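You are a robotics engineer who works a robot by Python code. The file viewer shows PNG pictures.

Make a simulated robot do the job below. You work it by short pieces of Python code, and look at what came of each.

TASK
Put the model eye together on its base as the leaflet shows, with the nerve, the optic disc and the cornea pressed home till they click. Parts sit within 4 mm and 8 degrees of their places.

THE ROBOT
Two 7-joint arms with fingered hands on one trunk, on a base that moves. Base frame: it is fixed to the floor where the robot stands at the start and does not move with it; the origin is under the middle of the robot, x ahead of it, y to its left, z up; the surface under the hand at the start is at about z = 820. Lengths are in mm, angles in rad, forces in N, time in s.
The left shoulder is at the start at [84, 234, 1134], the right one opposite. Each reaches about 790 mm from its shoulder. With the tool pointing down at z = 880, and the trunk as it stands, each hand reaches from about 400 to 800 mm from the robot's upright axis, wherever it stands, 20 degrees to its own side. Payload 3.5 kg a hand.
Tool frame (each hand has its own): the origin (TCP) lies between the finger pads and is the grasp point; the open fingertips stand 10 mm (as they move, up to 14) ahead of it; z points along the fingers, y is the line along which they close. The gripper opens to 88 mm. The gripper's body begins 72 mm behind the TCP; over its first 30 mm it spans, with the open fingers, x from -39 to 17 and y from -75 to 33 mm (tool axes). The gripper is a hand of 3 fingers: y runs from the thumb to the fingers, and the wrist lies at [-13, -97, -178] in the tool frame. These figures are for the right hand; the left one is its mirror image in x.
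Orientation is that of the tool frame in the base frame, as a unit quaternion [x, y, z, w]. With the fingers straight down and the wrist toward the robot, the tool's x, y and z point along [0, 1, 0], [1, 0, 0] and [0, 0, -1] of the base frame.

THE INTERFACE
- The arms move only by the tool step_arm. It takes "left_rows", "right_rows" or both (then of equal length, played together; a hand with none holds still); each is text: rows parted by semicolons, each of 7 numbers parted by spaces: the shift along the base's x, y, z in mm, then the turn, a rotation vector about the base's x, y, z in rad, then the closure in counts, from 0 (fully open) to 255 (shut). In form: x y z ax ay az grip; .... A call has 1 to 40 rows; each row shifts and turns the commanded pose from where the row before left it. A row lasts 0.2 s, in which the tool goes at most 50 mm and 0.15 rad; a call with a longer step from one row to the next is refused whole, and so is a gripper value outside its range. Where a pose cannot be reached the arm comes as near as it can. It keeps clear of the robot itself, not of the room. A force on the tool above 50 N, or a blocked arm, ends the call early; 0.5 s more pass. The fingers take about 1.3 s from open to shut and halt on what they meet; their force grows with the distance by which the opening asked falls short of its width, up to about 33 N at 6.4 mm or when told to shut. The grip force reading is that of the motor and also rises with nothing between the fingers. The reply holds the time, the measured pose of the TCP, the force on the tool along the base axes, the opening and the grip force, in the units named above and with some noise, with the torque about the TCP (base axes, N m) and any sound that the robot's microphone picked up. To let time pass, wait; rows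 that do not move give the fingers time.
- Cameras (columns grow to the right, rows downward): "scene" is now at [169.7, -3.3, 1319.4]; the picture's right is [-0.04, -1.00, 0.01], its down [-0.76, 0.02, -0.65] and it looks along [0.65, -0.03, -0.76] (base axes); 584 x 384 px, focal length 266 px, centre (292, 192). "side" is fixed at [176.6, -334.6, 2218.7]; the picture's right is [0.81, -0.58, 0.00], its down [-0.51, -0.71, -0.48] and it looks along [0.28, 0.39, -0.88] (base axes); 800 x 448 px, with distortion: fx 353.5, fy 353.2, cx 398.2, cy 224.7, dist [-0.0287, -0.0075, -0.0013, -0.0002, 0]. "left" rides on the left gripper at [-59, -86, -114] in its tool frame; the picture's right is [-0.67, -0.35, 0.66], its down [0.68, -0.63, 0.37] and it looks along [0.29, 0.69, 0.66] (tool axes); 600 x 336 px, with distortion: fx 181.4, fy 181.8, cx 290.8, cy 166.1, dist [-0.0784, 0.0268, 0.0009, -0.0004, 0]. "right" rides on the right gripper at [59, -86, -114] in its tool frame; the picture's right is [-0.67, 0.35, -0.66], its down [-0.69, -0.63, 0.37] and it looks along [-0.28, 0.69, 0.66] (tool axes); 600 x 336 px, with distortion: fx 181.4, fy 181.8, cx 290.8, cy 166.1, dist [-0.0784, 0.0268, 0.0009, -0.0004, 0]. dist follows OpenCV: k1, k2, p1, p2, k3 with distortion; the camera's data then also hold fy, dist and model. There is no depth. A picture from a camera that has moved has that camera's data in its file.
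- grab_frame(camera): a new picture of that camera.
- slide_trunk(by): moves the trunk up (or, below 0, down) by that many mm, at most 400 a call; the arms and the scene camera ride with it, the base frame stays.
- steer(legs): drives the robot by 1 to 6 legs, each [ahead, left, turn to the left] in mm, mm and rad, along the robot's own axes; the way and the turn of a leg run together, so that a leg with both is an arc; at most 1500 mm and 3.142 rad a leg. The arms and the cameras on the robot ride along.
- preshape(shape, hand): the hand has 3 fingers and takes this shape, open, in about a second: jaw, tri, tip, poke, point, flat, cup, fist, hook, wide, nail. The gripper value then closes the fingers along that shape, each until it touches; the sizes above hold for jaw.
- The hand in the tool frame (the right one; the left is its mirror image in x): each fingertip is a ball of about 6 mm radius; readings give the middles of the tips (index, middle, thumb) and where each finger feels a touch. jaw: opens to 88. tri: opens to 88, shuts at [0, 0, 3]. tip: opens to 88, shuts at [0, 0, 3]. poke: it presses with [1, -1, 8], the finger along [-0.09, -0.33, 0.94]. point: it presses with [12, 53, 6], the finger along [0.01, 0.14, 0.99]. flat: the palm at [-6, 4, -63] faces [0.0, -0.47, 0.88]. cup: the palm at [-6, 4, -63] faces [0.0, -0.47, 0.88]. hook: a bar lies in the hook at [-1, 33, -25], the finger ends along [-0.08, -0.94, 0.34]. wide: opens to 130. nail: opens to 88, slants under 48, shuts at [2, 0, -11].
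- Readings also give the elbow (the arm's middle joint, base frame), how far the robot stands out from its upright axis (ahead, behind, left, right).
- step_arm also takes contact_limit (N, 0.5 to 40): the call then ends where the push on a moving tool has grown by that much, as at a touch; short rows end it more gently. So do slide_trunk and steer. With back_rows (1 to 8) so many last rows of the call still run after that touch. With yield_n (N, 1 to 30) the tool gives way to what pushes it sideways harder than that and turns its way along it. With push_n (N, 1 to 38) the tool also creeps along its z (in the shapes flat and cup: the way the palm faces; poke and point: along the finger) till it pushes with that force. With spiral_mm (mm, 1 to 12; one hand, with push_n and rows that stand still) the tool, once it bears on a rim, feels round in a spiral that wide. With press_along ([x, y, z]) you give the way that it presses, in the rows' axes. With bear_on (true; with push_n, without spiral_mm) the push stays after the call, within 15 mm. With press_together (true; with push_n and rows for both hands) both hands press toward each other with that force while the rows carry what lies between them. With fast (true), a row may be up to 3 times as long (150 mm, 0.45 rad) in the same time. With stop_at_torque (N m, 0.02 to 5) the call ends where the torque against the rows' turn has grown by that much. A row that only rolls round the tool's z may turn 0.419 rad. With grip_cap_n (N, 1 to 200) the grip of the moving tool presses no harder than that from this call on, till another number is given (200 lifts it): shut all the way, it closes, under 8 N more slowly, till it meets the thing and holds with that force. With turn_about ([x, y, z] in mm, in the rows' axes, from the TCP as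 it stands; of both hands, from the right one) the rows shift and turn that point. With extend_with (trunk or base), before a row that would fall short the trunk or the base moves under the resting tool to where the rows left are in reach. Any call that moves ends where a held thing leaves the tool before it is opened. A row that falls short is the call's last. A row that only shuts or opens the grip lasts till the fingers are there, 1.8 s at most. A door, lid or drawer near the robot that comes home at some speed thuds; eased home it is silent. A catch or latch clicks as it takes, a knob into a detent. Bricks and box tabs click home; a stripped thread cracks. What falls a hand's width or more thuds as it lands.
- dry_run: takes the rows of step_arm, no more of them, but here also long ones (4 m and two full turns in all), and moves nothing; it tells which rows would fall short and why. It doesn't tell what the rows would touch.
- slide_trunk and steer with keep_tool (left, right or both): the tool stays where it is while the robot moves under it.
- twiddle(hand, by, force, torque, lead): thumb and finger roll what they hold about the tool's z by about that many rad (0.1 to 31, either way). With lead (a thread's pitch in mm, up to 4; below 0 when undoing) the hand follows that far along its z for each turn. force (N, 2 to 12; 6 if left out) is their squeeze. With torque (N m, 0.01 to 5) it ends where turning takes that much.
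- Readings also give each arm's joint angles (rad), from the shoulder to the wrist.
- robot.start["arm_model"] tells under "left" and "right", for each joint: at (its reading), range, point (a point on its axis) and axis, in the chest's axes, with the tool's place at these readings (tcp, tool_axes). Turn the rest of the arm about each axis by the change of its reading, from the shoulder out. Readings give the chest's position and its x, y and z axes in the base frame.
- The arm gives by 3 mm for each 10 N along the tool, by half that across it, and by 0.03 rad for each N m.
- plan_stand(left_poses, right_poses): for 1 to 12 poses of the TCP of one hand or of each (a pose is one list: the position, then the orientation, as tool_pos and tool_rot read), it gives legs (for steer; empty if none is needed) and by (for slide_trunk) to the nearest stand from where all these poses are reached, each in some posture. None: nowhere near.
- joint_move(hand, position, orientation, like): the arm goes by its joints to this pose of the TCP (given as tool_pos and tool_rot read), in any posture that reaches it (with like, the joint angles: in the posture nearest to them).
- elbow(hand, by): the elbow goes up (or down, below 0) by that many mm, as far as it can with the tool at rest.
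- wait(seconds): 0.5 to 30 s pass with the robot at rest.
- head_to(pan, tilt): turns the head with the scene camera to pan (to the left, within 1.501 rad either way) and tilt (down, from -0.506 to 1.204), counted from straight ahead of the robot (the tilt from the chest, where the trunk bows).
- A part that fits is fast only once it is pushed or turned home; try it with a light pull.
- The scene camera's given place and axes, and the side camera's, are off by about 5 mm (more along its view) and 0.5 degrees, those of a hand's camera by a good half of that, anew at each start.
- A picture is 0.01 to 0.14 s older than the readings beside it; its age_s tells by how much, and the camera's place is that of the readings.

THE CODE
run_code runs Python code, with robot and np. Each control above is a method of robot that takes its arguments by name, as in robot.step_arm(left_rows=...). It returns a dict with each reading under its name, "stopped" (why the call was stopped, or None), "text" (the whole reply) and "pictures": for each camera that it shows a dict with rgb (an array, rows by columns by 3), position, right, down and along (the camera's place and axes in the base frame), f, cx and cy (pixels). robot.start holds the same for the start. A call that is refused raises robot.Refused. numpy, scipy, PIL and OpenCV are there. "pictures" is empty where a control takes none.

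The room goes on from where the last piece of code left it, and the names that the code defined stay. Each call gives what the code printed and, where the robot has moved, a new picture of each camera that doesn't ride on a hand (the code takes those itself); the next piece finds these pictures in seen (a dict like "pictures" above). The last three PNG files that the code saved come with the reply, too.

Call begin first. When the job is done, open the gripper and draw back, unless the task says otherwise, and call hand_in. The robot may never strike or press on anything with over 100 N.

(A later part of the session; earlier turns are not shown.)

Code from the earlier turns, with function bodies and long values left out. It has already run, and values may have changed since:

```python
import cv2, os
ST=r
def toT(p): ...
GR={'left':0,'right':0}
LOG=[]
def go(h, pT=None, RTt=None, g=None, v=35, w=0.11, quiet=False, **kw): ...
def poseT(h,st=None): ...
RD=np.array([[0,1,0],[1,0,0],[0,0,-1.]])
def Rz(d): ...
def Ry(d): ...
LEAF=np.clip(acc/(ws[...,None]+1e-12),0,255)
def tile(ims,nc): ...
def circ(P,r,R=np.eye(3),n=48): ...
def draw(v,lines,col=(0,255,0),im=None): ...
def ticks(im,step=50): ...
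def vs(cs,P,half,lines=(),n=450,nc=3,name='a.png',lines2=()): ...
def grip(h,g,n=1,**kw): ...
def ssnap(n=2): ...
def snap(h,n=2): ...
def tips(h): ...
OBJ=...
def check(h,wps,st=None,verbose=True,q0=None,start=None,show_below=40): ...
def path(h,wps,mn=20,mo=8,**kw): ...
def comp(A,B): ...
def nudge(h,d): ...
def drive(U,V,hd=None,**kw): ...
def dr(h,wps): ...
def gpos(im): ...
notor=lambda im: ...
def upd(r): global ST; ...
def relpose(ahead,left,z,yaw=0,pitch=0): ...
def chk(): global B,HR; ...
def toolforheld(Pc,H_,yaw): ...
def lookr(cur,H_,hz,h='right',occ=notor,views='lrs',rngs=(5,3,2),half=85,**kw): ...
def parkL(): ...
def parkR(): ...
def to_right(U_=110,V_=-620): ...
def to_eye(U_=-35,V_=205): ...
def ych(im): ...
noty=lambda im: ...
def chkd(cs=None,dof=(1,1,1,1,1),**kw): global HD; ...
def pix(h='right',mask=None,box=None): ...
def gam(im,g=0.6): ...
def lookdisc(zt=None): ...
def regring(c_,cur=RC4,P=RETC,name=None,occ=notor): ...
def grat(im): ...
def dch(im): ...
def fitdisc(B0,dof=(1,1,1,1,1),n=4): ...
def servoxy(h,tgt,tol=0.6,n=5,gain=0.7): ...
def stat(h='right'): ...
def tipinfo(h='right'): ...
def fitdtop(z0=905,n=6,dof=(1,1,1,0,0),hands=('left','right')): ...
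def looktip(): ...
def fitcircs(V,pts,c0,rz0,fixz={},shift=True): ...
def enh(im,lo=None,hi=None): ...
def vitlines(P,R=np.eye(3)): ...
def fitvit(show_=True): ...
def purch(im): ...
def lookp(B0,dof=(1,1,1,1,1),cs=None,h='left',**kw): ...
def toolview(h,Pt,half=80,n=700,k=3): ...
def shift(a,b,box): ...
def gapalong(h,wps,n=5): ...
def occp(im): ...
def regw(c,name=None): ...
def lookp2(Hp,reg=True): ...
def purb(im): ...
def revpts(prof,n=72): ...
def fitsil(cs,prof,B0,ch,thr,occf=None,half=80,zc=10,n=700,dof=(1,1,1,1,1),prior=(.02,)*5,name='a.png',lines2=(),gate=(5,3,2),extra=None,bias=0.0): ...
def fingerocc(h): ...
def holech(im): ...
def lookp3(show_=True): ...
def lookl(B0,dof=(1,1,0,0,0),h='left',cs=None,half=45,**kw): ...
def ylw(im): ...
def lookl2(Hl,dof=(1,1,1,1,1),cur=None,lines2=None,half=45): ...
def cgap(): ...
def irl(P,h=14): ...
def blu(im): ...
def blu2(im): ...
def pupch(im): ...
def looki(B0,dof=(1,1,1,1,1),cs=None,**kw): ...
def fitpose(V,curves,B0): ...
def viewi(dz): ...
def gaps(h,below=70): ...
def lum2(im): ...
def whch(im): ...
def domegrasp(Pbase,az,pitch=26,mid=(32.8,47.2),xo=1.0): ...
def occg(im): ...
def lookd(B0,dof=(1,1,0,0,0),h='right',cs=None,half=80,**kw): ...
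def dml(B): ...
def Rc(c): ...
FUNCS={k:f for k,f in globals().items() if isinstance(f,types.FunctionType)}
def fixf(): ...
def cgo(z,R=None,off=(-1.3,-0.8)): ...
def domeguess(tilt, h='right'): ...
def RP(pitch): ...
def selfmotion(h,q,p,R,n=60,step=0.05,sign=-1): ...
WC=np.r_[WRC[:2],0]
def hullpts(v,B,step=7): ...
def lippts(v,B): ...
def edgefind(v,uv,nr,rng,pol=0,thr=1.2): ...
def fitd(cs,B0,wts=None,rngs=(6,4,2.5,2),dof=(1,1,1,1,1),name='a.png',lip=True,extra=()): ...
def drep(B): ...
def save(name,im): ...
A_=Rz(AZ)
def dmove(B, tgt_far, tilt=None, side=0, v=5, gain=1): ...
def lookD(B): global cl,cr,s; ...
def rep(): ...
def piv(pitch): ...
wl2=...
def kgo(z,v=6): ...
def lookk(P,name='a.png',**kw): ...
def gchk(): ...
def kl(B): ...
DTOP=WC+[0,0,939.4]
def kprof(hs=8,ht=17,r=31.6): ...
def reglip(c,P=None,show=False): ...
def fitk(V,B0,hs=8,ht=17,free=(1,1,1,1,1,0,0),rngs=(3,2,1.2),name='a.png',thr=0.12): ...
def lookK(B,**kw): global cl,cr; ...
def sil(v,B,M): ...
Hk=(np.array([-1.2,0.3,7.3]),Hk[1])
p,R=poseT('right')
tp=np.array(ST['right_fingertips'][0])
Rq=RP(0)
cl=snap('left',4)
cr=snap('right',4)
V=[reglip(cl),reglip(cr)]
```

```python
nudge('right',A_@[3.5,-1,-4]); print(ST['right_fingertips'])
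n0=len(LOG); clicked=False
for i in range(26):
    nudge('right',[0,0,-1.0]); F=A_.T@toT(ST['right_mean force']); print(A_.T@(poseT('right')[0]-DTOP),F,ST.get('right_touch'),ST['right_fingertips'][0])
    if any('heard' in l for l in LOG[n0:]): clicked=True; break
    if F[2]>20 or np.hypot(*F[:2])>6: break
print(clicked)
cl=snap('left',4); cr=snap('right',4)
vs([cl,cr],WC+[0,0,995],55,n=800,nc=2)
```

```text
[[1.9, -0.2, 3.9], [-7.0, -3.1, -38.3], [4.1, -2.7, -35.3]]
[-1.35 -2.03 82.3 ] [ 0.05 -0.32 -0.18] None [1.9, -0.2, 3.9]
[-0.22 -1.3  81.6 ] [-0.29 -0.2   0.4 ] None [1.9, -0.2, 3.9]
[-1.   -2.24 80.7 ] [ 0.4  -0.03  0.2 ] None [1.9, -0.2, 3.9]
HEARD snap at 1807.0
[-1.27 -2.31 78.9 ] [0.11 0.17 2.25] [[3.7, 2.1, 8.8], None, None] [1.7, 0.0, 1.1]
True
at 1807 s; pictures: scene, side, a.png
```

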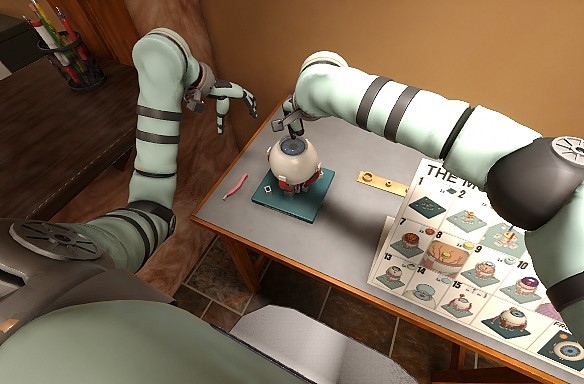

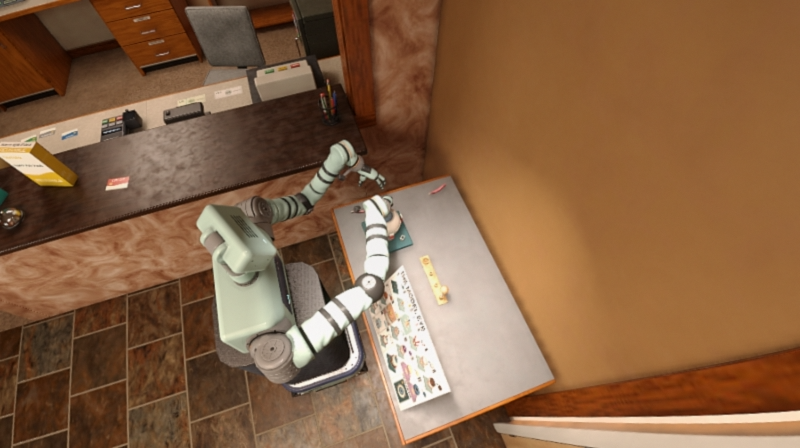

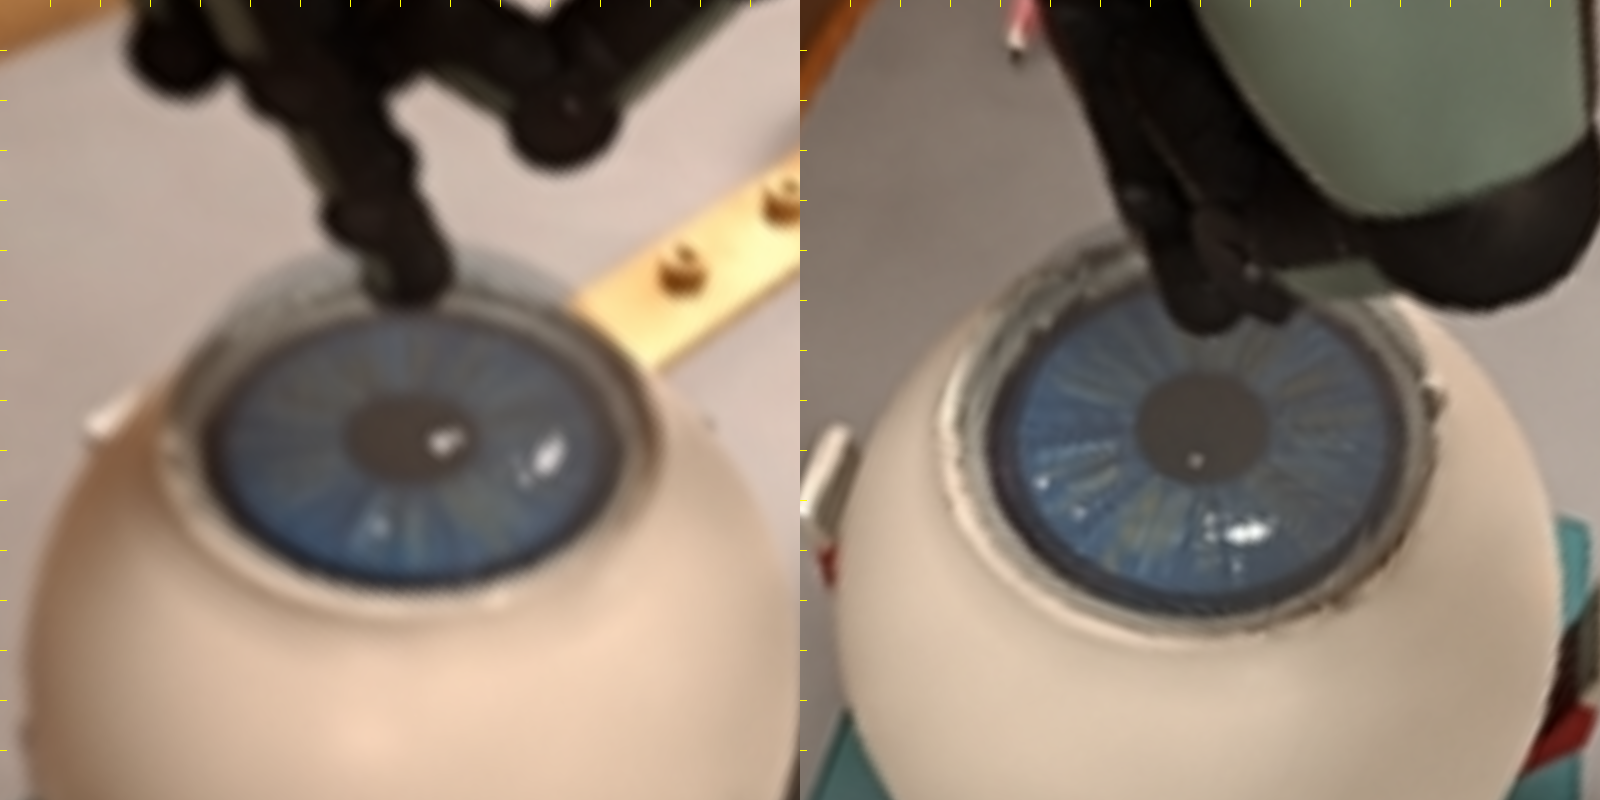

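```python
for i in range(6):
    nudge('right',[0,0,-0.8]); F=A_.T@toT(ST['right_mean force']); print(A_.T@(poseT('right')[0]-DTOP),F,ST.get('right_touch'),ST['right_fingertips'][0])
    if F[2]>7: break
p,R=poseT('right'); go('right',p+[0,0,30],R,v=8,quiet=True)
Bk=lookK((DTOP+[0,0,51.5],np.eye(3)),free=(1,1,1,0,0,0,0),rngs=(2,1.2,1))
print([(l['time'],l['heard']) for l in LOG if 'heard' in l])
save('b.png',LEAF)
```

```text
[-1.22 -2.22 79.  ] [-0.3  -0.2   2.27] [[3.7, 2.7, 8.9], None, None] [1.7, 0.0, 1.1]
[-1.16 -1.91 78.8 ] [ 0.26 -0.55  6.35] [[4.4, 2.1, 9.6], None, None] [1.7, 0.0, 1.1]
[-1.07 -1.96 78.8 ] [-0.36 -0.23  6.25] [[4.6, 2.1, 8.9], None, None] [1.7, 0.0, 1.1]
[-1.56 -1.21 78.8 ] [ 0.08 -0.52  8.22] [[5.1, 2.2, 8.0], None, None] [1.2, -0.8, 1.7]
TCP [ -1.73  -1.7  106.  ] F [ 0.28 -0.51  0.  ] None 0.1
   left lip seen off by [1.83 0.64]
   right lip seen off by [0.12 0.24]
cornea x,y,h [-0.21  0.15 51.56] axis deg [0. 0.] hs,ht [ 8.4 17. ] med 0.16 in tool [ 2.08  1.89 54.42]
[(160.4, 'snap'), (1173.2, 'snap'), (1807.0, 'snap')]
at 1812 s; pictures: scene, side, a.png, b.png
```

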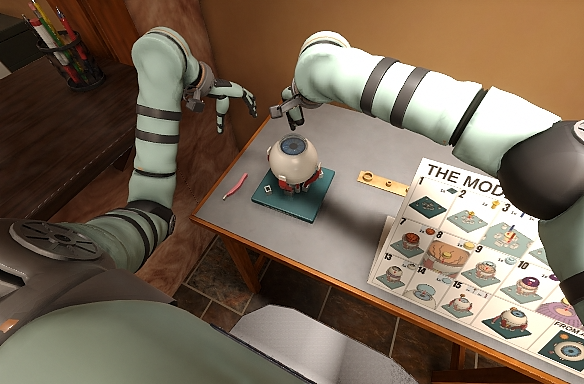

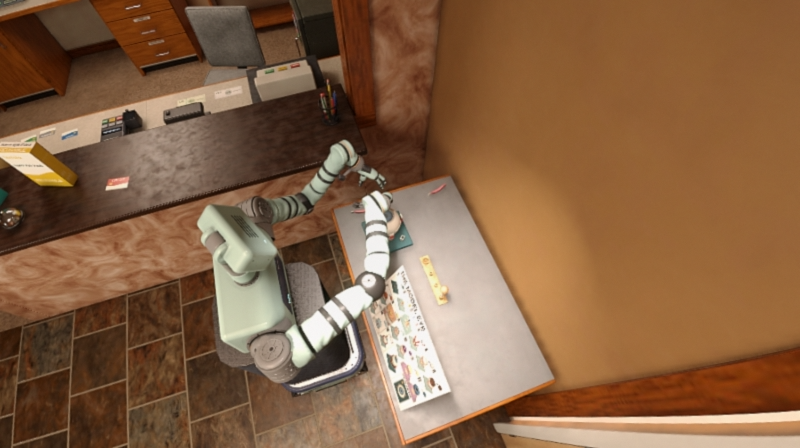

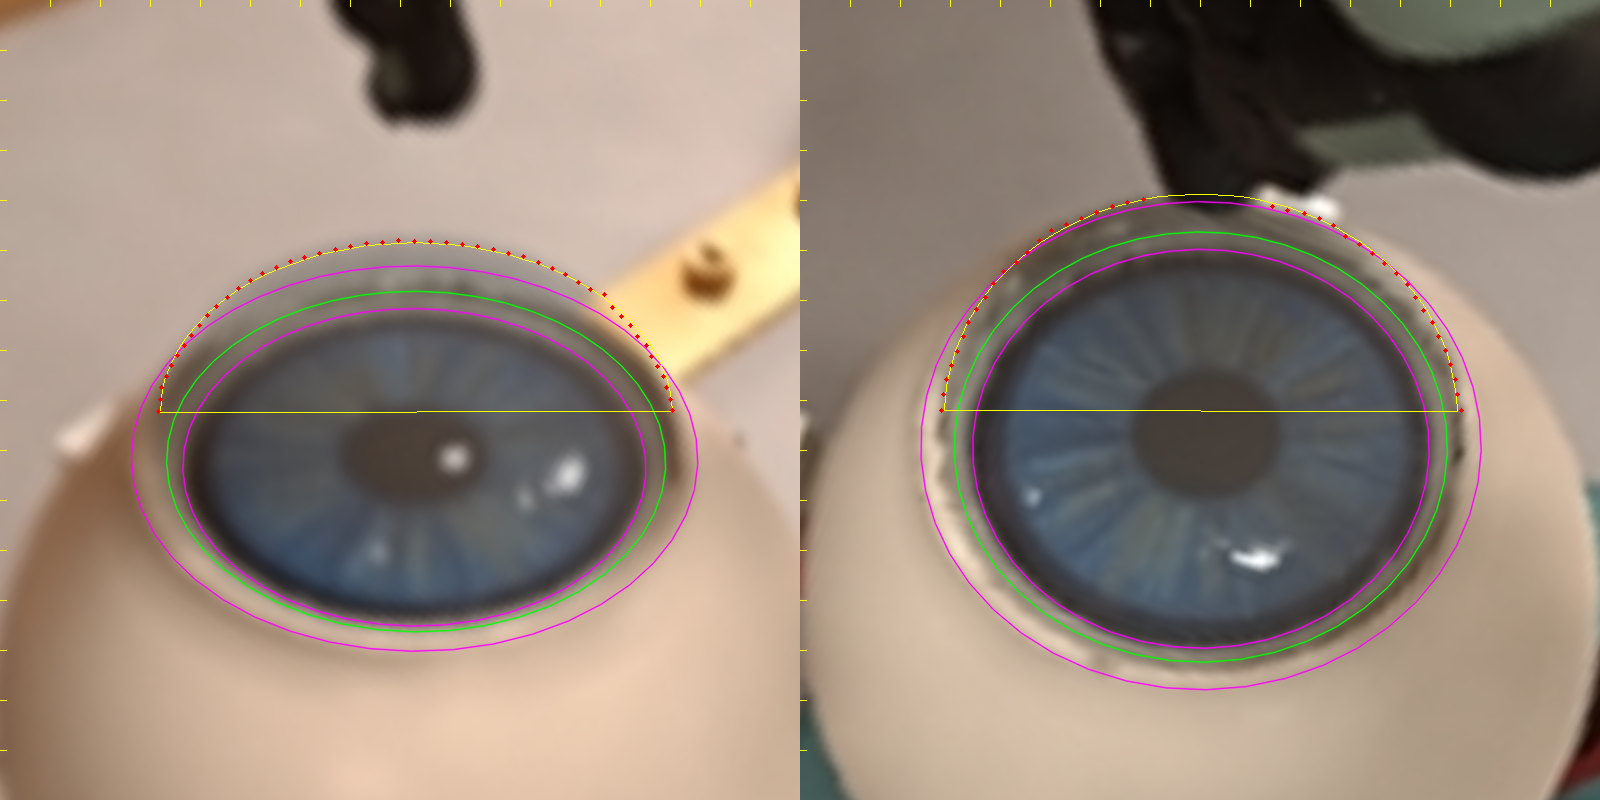

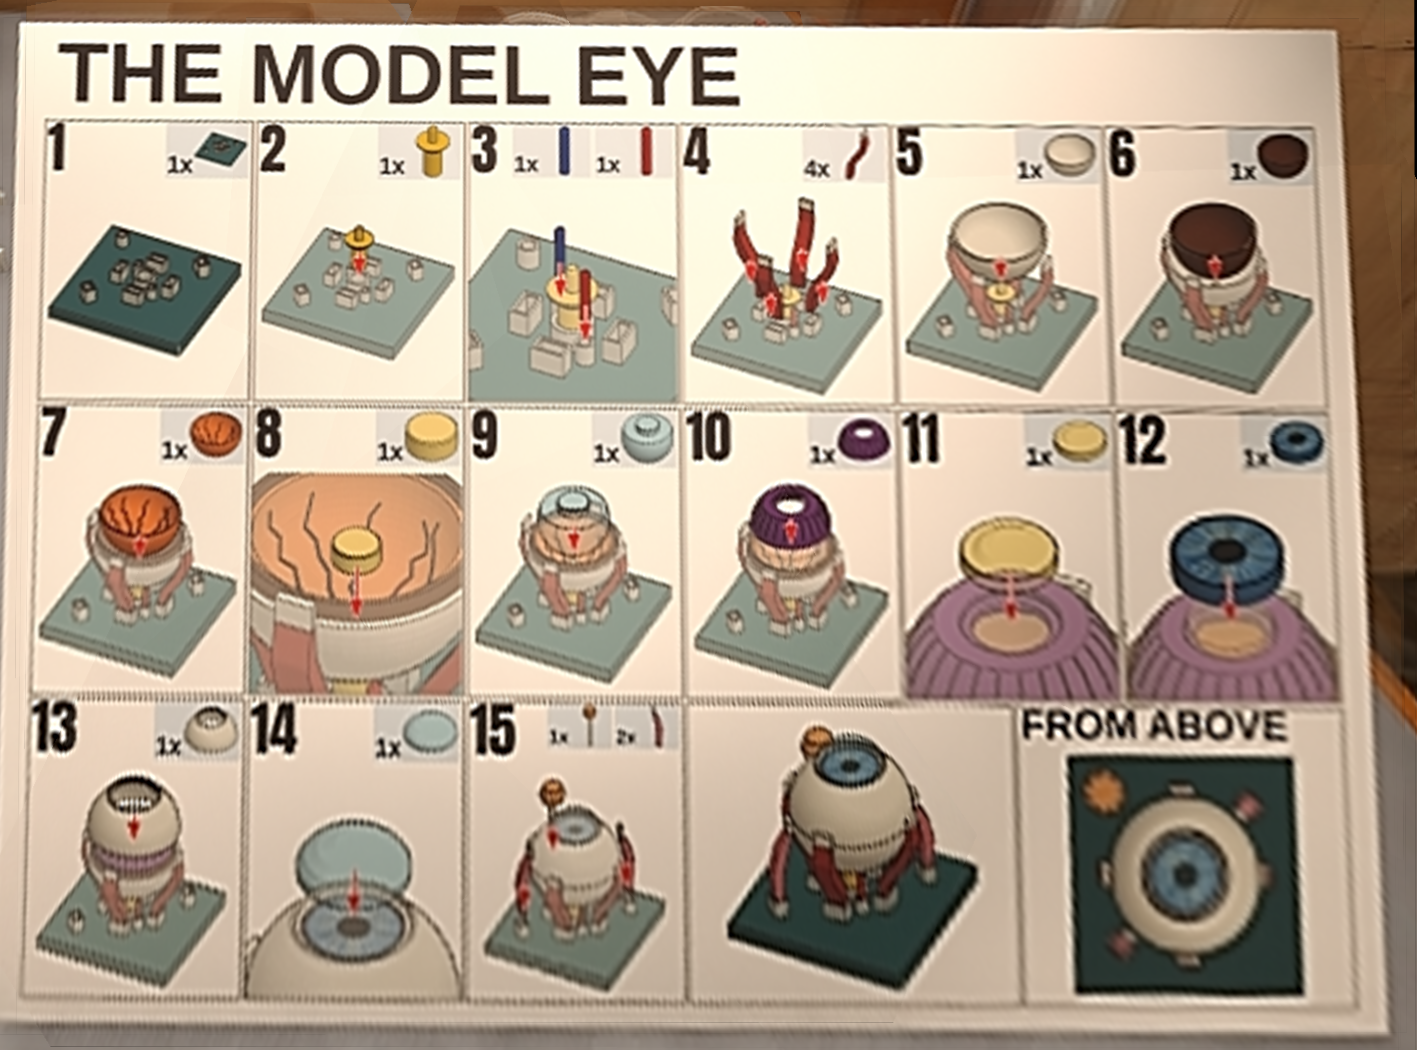

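```python
for nm in 'MUS MUSB MI MO ML MW SP SOCK BY'.split(): print(nm,globals()[nm])
save('a.png',cv2.resize(np.asarray(LEAF)[700:1000,465:1330],None,fx=2.2,fy=2.2,interpolation=cv2.INTER_CUBIC))
```

```text
MUS [array([[ 3.96, -8.75,  0.  ],
       [ 3.96,  8.75,  0.  ],
       [ 3.96, -8.75, 18.71],
       [ 3.96,  8.75, 18.71],
       [-3.96, -8.75,  0.  ],
       [-3.96,  8.75,  0.  ],
       [-3.96, -8.75, 18.71],
       [-3.96,  8.75, 18.71]]), array([[ 3.96, -8.75, 18.71],
       [ 3.96,  8.75, 18.71],
       [ 9.8 , -8.75, 34.87],
       [ 9.8 ,  8.75, 34.87],
       [-3.96, -8.75, 18.71],
       [-3.96,  8.75, 18.71],
       [-0.79, -8.75, 36.54],
       [-0.79,  8.75, 36.54]]), array([[ 9.8 , -8.75, 34.87],
       [ 9.8 ,  8.75, 34.87],
       [26.63, -8.75, 57.62],
       [26.63,  8.75, 57.62],
       [-0.79, -8.75, 36.54],
       [-0.79,  8.75, 36.54],
       [16.14, -8.75, 61.76],
       [16.14,  8.75, 61.76]]), array([[26.63, -8.75, 57.62],
       [26.63,  8.75, 57.62],
       [33.76, -8.75, 81.26],
       [33.76,  8.75, 81.26],
       [16.14, -8.75, 61.76],
       [16.14,  8.75, 61.76],
       [26.23, -8.75, 83.63],
       [26.23,  8.75, 83.63]]), array([[33.76, -8.75, 81.26],
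       [33.76,  8.75, 81.26],
       [30.89, -8.75, 99.98],
       [30.89,  8.75, 99.98],
       [26.23, -8.75, 83.63],
       [26.23,  8.75, 83.63],
       [26.93, -8.75, 99.78],
       [26.93,  8.75, 99.78]]), array([[ 30.89,  -8.75,  99.98],
       [ 30.89,   8.75,  99.98],
       [ 31.09,  -8.75, 113.27],
       [ 31.09,   8.75, 113.27],
       [ 26.93,  -8.75,  99.78],
       [ 26.93,   8.75,  99.78],
       [ 27.23,  -8.75, 113.27],
       [ 27.23,   8.75, 113.27]])]
MUSB [array([[ 2.8 , -7.55,  0.  ],
       [ 2.8 ,  7.55,  0.  ],
       [-2.8 , -7.55,  0.  ],
       [-2.8 ,  7.55,  0.  ],
       [ 4.  , -8.75,  2.  ],
       [ 4.  ,  8.75,  2.  ],
       [-4.  , -8.75,  2.  ],
       [-4.  ,  8.75,  2.  ]]), array([[ 4.  , -8.75,  2.  ],
       [ 4.  ,  8.75,  2.  ],
       [-4.  , -8.75,  2.  ],
       [-4.  ,  8.75,  2.  ],
       [ 4.  , -8.75, 18.7 ],
       [ 4.  ,  8.75, 18.7 ],
       [-4.  , -8.75, 18.7 ],
       [-4.  ,  8.75, 18.7 ]]), array([[ 3.96, -8.75, 18.71],
       [ 3.96,  8.75, 18.71],
       [ 9.8 , -8.75, 34.87],
       [ 9.8 ,  8.75, 34.87],
       [-3.96, -8.75, 18.71],
       [-3.96,  8.75, 18.71],
       [-0.79, -8.75, 36.54],
       [-0.79,  8.75, 36.54]]), array([[ 9.8 , -8.75, 34.87],
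       [ 9.8 ,  8.75, 34.87],
       [26.63, -8.75, 57.62],
       [26.63,  8.75, 57.62],
       [-0.79, -8.75, 36.54],
       [-0.79,  8.75, 36.54],
       [16.14, -8.75, 61.76],
       [16.14,  8.75, 61.76]]), array([[26.63, -8.75, 57.62],
       [26.63,  8.75, 57.62],
       [33.76, -8.75, 81.26],
       [33.76,  8.75, 81.26],
       [16.14, -8.75, 61.76],
       [16.14,  8.75, 61.76],
       [26.23, -8.75, 83.63],
       [26.23,  8.75, 83.63]]), array([[33.76, -8.75, 81.26],
       [33.76,  8.75, 81.26],
       [30.89, -8.75, 99.98],
       [30.89,  8.75, 99.98],
       [26.23, -8.75, 83.63],
       [26.23,  8.75, 83.63],
       [26.93, -8.75, 99.78],
       [26.93,  8.75, 99.78]]), array([[ 30.89,  -8.75,  99.98],
       [ 30.89,   8.75,  99.98],
       [ 31.09,  -8.75, 113.27],
       [ 31.09,   8.75, 113.27],
       [ 26.93,  -8.75,  99.78],
       [ 26.93,   8.75,  99.78],
       [ 27.23,  -8.75, 113.27],
       [ 27.23,   8.75, 113.27]])]
MI [[ -3.96   0.  ]
 [ -3.96  18.71]
 [ -0.79  36.54]
 [ 16.14  61.76]
 [ 26.23  83.63]
 [ 26.93  99.78]
 [ 27.23 113.27]]
MO [[  3.96   0.  ]
 [  3.96  18.71]
 [  9.8   34.87]
 [ 26.63  57.62]
 [ 33.76  81.26]
 [ 30.89  99.98]
 [ 31.09 113.27]]
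ML {'m4': (array([ 423.76, -329.88,  828.75]), array([[ 0.04,  0.  ,  1.  ],
       [ 1.  ,  0.  , -0.04],
       [-0.  ,  1.  ,  0.  ]])), 'm3': (array([ 753.97, -309.76,  828.75]), array([[-0.19,  0.  , -0.98],
       [-0.98,  0.  ,  0.19],
       [ 0.  ,  1.  ,  0.  ]]))}
MW 17.5
SP {'C': array([455.68, 417.6 , 857.5 ]), 'N': array([490.39, 418.46, 859.7 ]), 'S': array([420.33, 416.65, 859.7 ]), 'W': array([454.54, 452.65, 859.7 ]), 'E': array([456.64, 382.42, 859.7 ]), 'blue': array([473.05, 435.93, 857.5 ]), 'red': array([438.19, 399.25, 857.5 ]), 'gl': array([515.5 , 480.93, 857.5 ]), 'oNE': array([510.19, 365.48, 859.7 ]), 'oSW': array([400.34, 469.78, 859.7 ])}
SOCK {'C': (0, 0, 'o', (30, 22), 0), 'N': (35.5, 0, 'r', (15, 25, 9, 19), 0), 'S': (-35.5, 0, 'r', (15, 25, 9, 19), 0), 'W': (0, 35.5, 'r', (15, 25, 9, 19), 90), 'E': (0, -35.5, 'r', (15, 25, 9, 19), 90), 'blue': (18, 18, 'o', (13.5, 7.5), 0), 'red': (-18, -18, 'o', (13.5, 7.5), 0), 'gl': (62, 62, 'o', (15, 9), 0), 'oNE': (54, -54, 'r', (15, 18, 9, 12), -45), 'oSW': (-54, 54, 'r', (15, 18, 9, 12), -45)}
BY 1.6
at 1812 s; pictures: a.png
```

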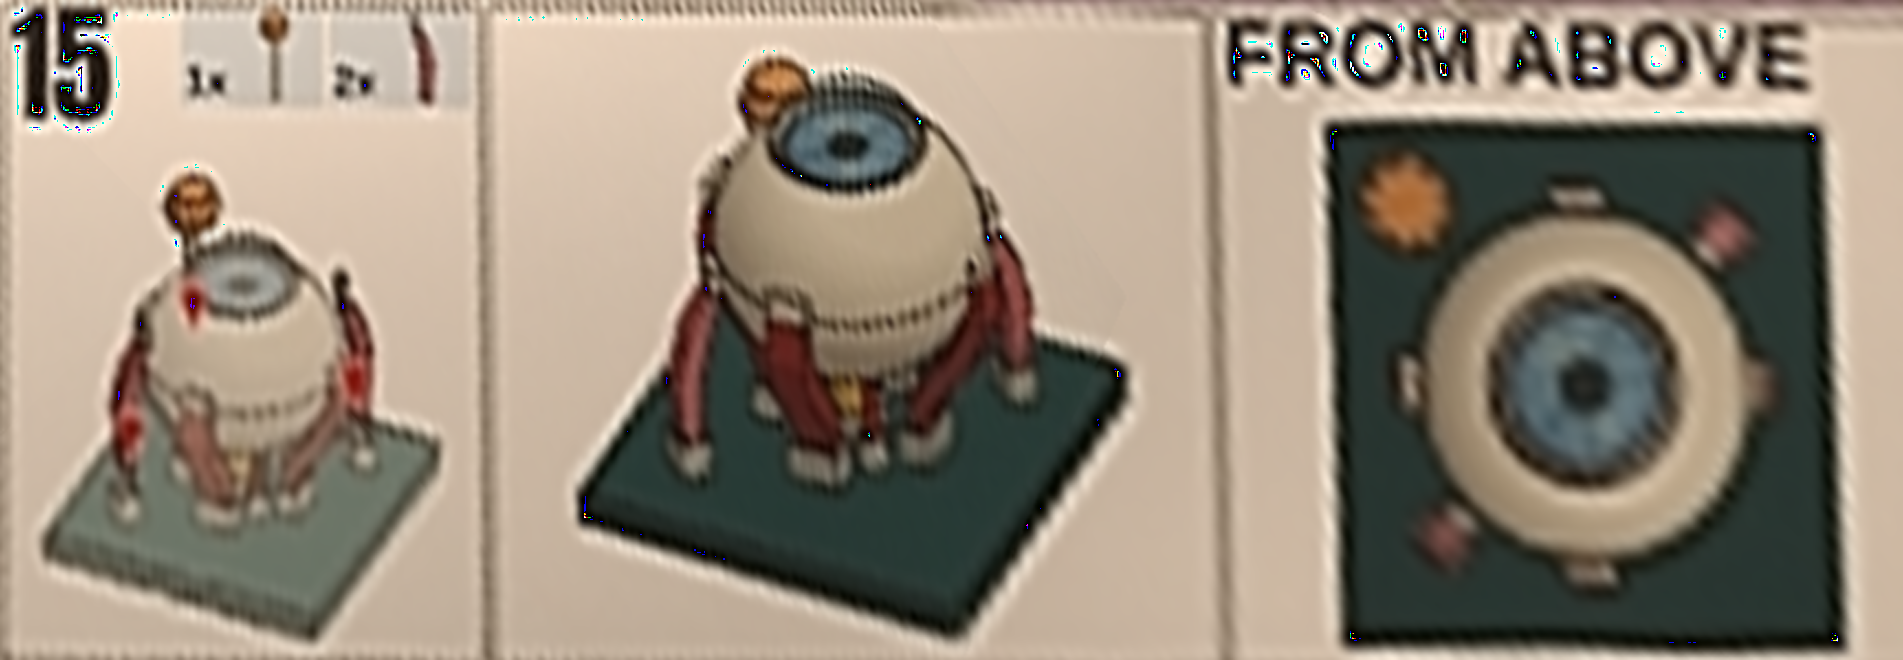

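```python
print([k for k,f in FUNCS.items() if globals().get(k) is not f])
sil=FUNCS['sil']
OBJ['eye']=[456.4,418,61,1010]
cl=snap('left',5); s=ssnap(5); cr=snap('right',5)
vs([cl,s],[385,570,825],75,n=750,nc=2)
vs([cl,cr,s],[755,567,825],75,n=620,nc=3,name='b.png')
```

```text
['sil']
at 1812 s; pictures: a.png, b.png
```

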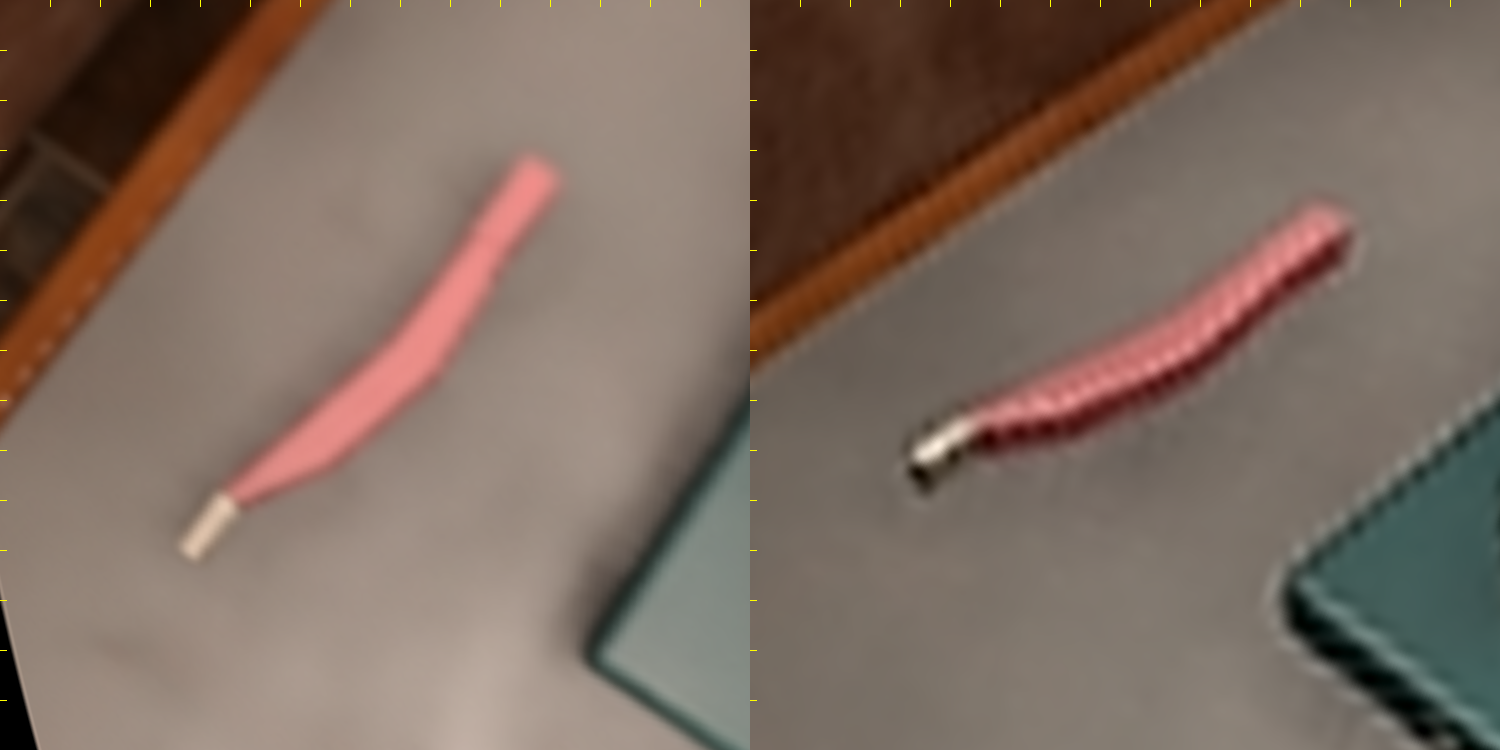

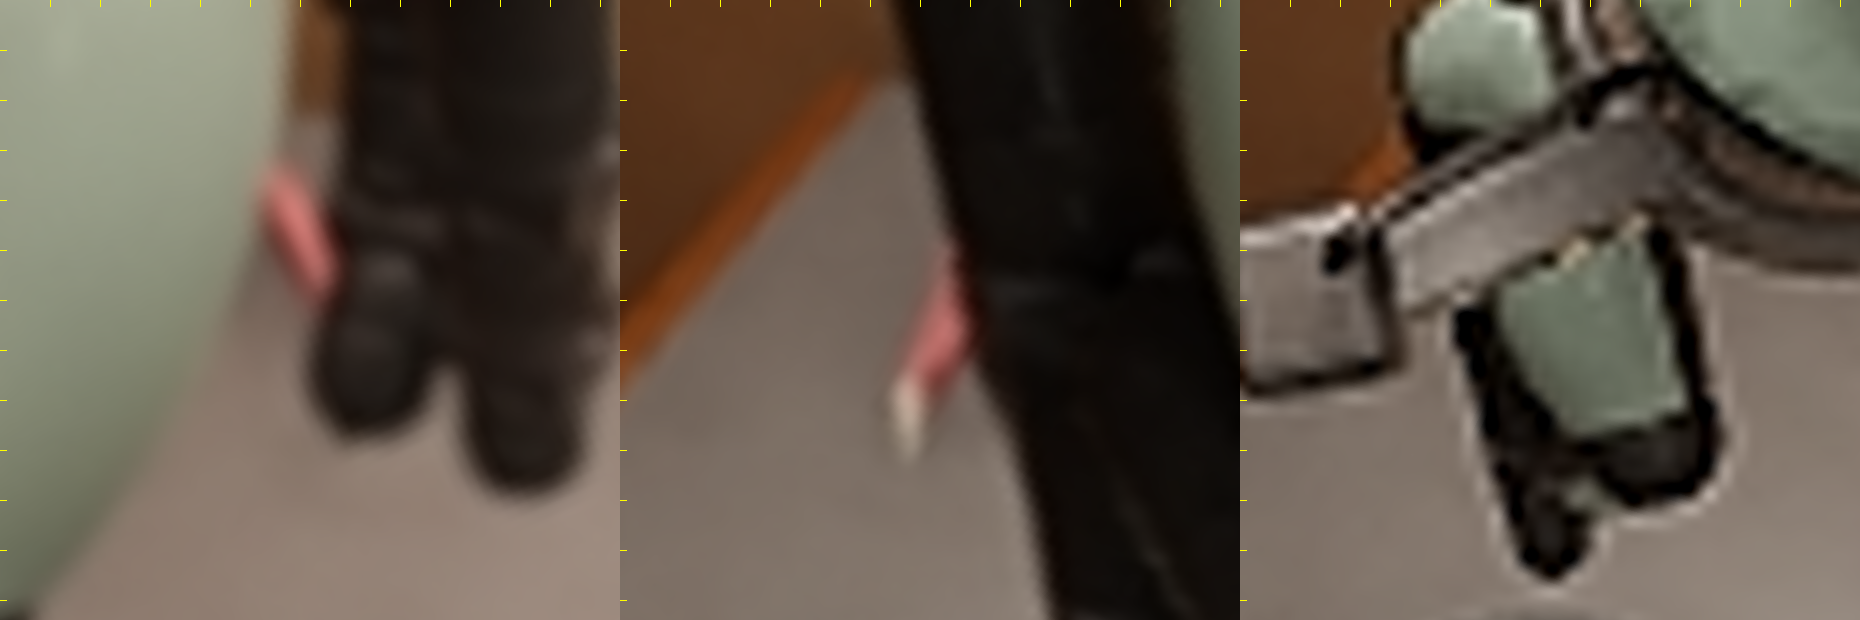

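```python
cO1=[cl,s]
go('right',WC+[0,-20,1090],RP(5),v=20,quiet=True)
upd(robot.preshape(shape='jaw',hand='right')); GR['right']=0; grip('right',150,1)
path('right',[(np.array([430,280,1180.]),Rz(35)@Ry(-15)@RD),relpose(430,-260,1200,20,10)],mn=30,v=28,w=0.08)
cO1.append(snap('left',4))
for w_ in wl2:
    r=go('left',*w_,v=20,w=0.07,quiet=True); print(cgap(),toT(ST['left_elbow'])); assert cgap()[0]>22 and not r['stopped']
    cO1.append(snap('left',4))
drive(-30,55); drive(20,52)
print(poseT('left')[0],poseT('right')[0],gaps('left'),gaps('right'))
vs(cO1[2:],[385,570,825],75,n=480,nc=4)
```

```text
right T [ 395.8   -74.37 1198.1 ] F [0.49 0.46 0.4 ] open 36.2 gf 0.0 elb [  73. -329. 1338.]  ['stops so far: 1']
(65, 'upper') [ 161.05  563.5  1009.3 ]
(52, 'upper') [ 178.21  575.32 1027.7 ]
(65, 'upper') [ 185.12  561.41 1028.2 ]
robot [-29.96  53.62  -0.85]  ['stops so far: 1']
robot [18.31 52.19 -0.67]  ['stops so far: 1']
[ 481.87  293.39 1126.8 ] [ 453.88 -209.37 1197.  ] {} {}
at 1829 s; pictures: scene, side, a.png
```

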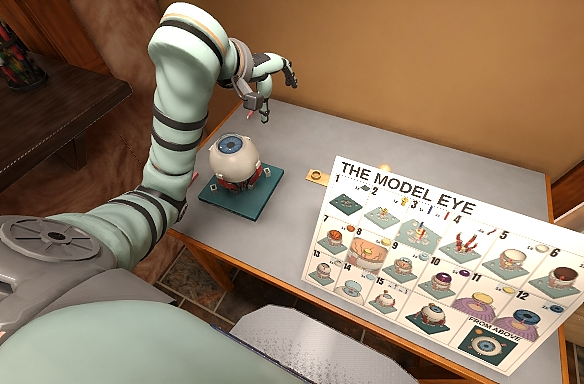

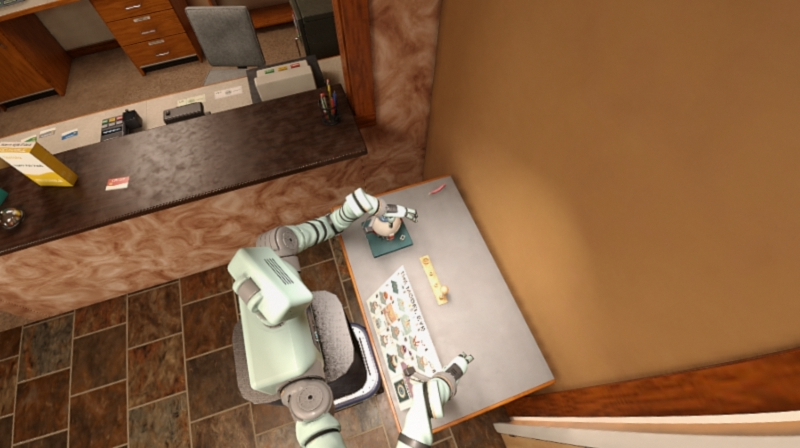

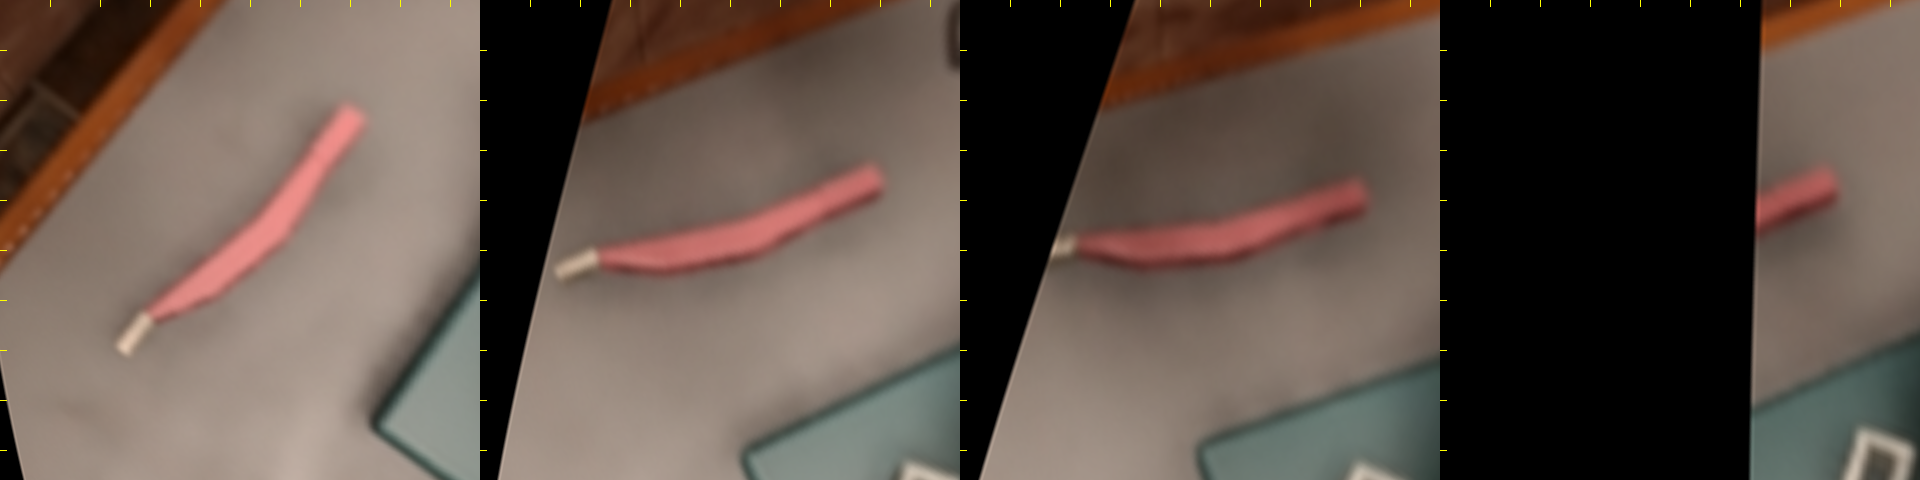

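```python
print(ST['right_joint angles'])
path('left',[(np.array([560,300,1110.]),Rz(-25)@Ry(-8)@RD)],mn=40,v=22,w=0.07)
r=upd(robot.elbow(hand='left',by=180)); print(toT(ST['left_elbow']),ST['left_joint angles'],gaps('left',120))
PG=np.array([570,72,934.]); SKIP={'nerve','dome','gland'}
for yaw in (-55,-70,-80):
    Rg=Rz(yaw)@RD
    wps=[(np.array([600,180,1090.]),Rg),(PG+[0,20,90],Rg),(PG+[0,0,3],Rg)]
    print(yaw); check('left',wps,show_below=90); dr('left',wps)
```

```text
[1.485, 1.775, -1.096, 2.279, 1.782, -1.07, 0.97]
left T [ 558.67  300.56 1112.5 ] F [-0.16 -0.15  0.5 ] open 79.2 gf 0.0 elb [ 280.  405. 1050.]  ['stops so far: 1']
[ 231.68  546.65 1229.6 ] [1.021, 1.309, -0.74, 1.892, 1.597, -1.173, 0.745] {'eye': (103, 'finger')}
-55
[ 600.  180. 1090.] ik 0.000 {} elb [ 330.  439. 1209.] q [ 1.26  0.85 -0.85  1.42  1.91 -1.39  0.19]
[ 570.   92. 1024.] ik 0.000 {'leaflet': (37, 'cam')} elb [ 342.  400. 1172.] q [ 1.22  0.68 -0.96  1.51  1.63 -1.25  0.38]
[570.  72. 937.] ik 0.002 {'leaflet': (5, 'cam'), 'eye': (80, 'upper')} elb [ 334.  376. 1125.] q [ 1.1   0.56 -1.01  1.39  1.46 -1.1   0.29]
every row is in reach
-70
[ 600.  180. 1090.] ik 0.000 {} elb [ 338.  424. 1208.] q [ 1.28  0.8  -0.83  1.27  2.11 -1.5  -0.13]
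[ 570.   92. 1024.] ik 0.000 {'leaflet': (46, 'cam')} elb [ 345.  390. 1170.] q [ 1.22  0.65 -0.92  1.38  1.85 -1.31  0.01]
[570.  72. 937.] ik 0.002 {'leaflet': (19, 'cam'), 'eye': (80, 'upper')} elb [ 337.  364. 1124.] q [ 1.11  0.52 -0.96  1.26  1.71 -1.17 -0.12]
every row is in reach
-80
[ 600.  180. 1090.] ik 0.000 {} elb [ 345.  410. 1209.] q [ 1.31  0.75 -0.81  1.16  2.23 -1.62 -0.31]
[ 570.   92. 1024.] ik 0.000 {'leaflet': (57, 'cam')} elb [ 349.  378. 1169.] q [ 1.23  0.61 -0.89  1.28  1.99 -1.41 -0.21]
[570.  72. 937.] ik 0.002 {'leaflet': (31, 'cam'), 'eye': (82, 'upper')} elb [ 340.  352. 1124.] q [ 1.12  0.48 -0.92  1.16  1.86 -1.27 -0.36]
every row is in reach
at 1832 s; pictures: scene, side
```

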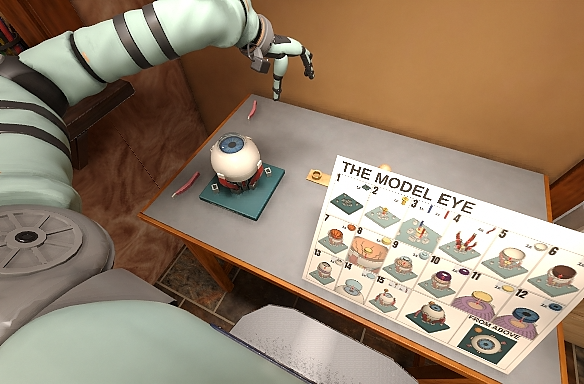

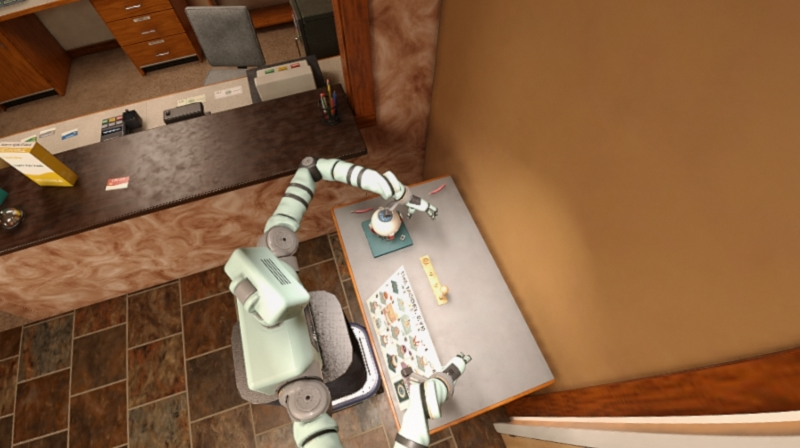

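```python
Rg=Rz(-85)@RD
grip('left',85,1)
path('left',[(np.array([610,200,1080.]),Rg),(PG+[35,75,45],Rz(-85)@Ry(-15)@RD)],mn=30,v=20,w=0.07); g1=snap('left',4); print(gaps('left',90))
path('left',[(PG+[0,0,50],Rg)],mn=25,v=14,w=0.05); g2=snap('left',4); print(gaps('left',90),ST['left_fingertips'])
def gl_(P,a=(0,0,1),L=108):
    a=np.array(a,float); return [np.array([P,P-L*a])]
V=vs([g1,g2],PG+[0,0,-40],75,lines=gl_(PG)+[circ(PG,17)],n=900,nc=2)
```

```text
left T [605.94 147.38 978.3 ] F [-1.06  0.42 -0.6 ] open 60.3 gf 0.0 elb [ 333.  386. 1124.]  ['stops so far: 1']
{'eye': (73, 'fore')}
left T [569.15  71.92 983.7 ] F [ 0.25 -0.14  0.5 ] open 60.3 gf 0.1 elb [ 352.  357. 1149.]  ['stops so far: 1']
{'leaflet': (42, 'cam')} [[-4.7, 35.2, 4.0], [8.6, 35.9, 2.8], [-0.3, -35.7, 2.9]]
at 1841 s; pictures: scene, side, a.png
```

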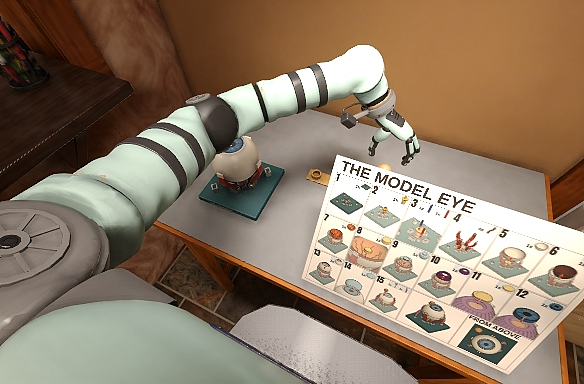

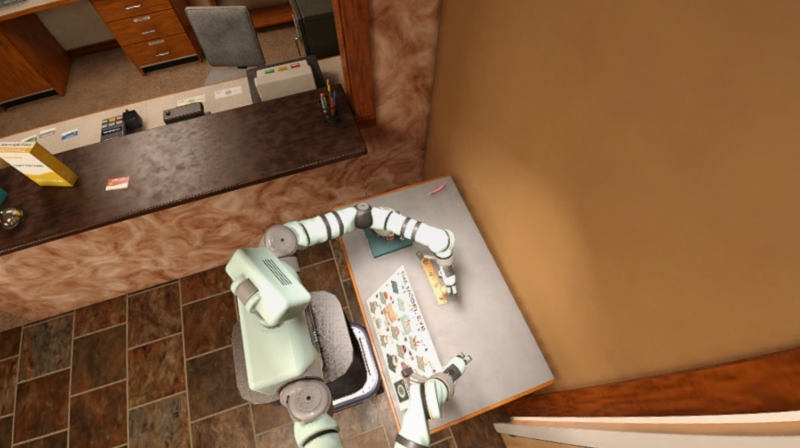

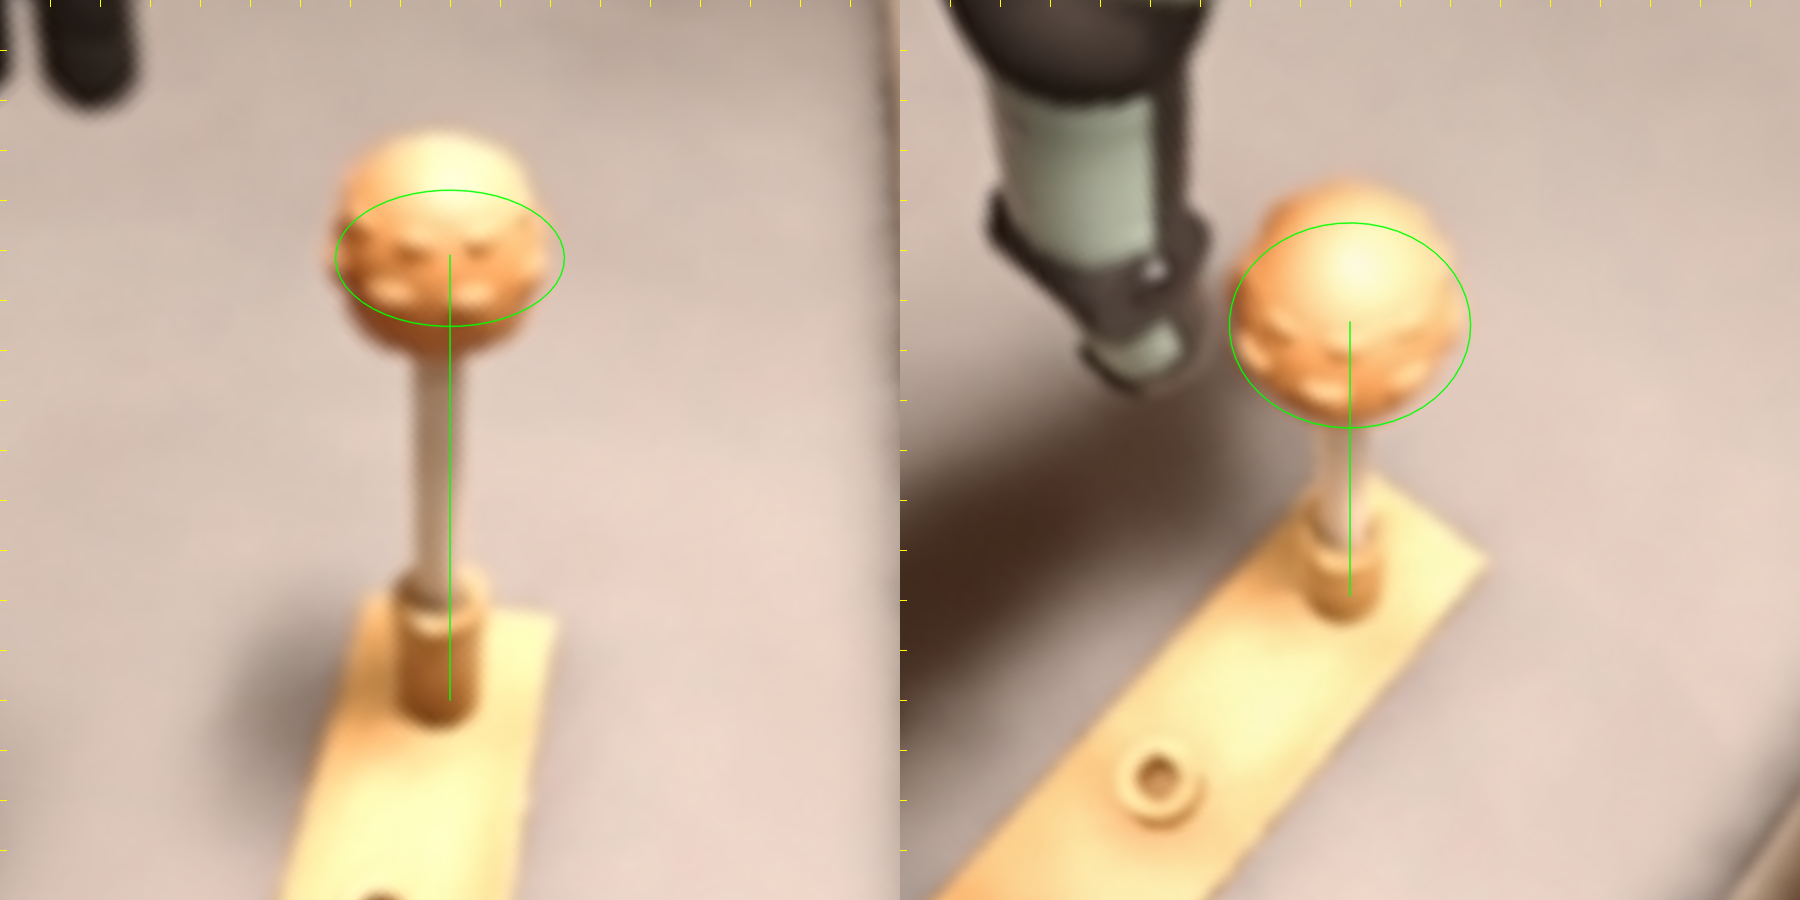

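```python
def triV(V,uvs):
    Aa=np.zeros((3,3)); b=np.zeros(3); Ls=[]
    for v,(x,y) in zip(V,uvs):
        d=v['along']+(x-v['cx'])/v['f']*v['right']+(y-v['cy'])/v['f']*v['down']; d/=np.linalg.norm(d); M=np.eye(3)-np.outer(d,d); Aa+=M; b+=M@v['position']; Ls.append((M,v['position']))
    P=np.linalg.solve(Aa,b); return P,[round(float(np.linalg.norm(M@(P-o))),2) for M,o in Ls]
print(triV(V,[(437,245),(444,298)])); print(triV(V,[(440,600),(443,535)])); print(triV(V,[(436,698),(443,592)]))
PGb=triV(V,[(437,245),(444,298)])[0]
for v in V: print(np.linalg.norm(PGb-v['position'])/v['f']*np.array([222,235]), np.linalg.norm(PG+[0,0,-50]-v['position'])/v['f']*50)
```

```text
(array([572.66,  69.62, 933.9 ]), [0.39, 0.39])
(array([571.78,  71.82, 855.36]), [0.03, 0.03])
(array([572.26,  71.89, 825.63]), [0.53, 0.53])
[33.63 35.6 ] 8.56047466283045
[31.75 33.61] 8.655654667226626
at 1841 s; pictures: none, as the robot has not moved
```

```python
PG=np.array([572.4,70.2,934.])
grip('left',118,1); print(ST['left_opening'],ST['left_fingertips'])
tg=PG-Rg@[1.2,0,3.2]
go('left',tg+[0,0,20],Rg,v=8,quiet=True); r=go('left',tg,Rg,v=4,quiet=True,contact_limit=2.5); print(poseT('left')[0]-tg,gaps('left'))
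g3=snap('left',4)
V=vs([g3],PG+[0,0,-15],55,lines=gl_(PG)+[circ(PG,16.5)],lines2=[circ(t,6) for t in tips('left')],n=800,nc=1)
```

```text
47.3 [[-5.1, 28.4, 3.2], [9.1, 29.9, 3.5], [0.0, -29.8, 2.9]]
[ 1.86  2.35 -0.6 ] {'leaflet': (39, 'cam')}
at 1845 s; pictures: scene, side, a.png
```

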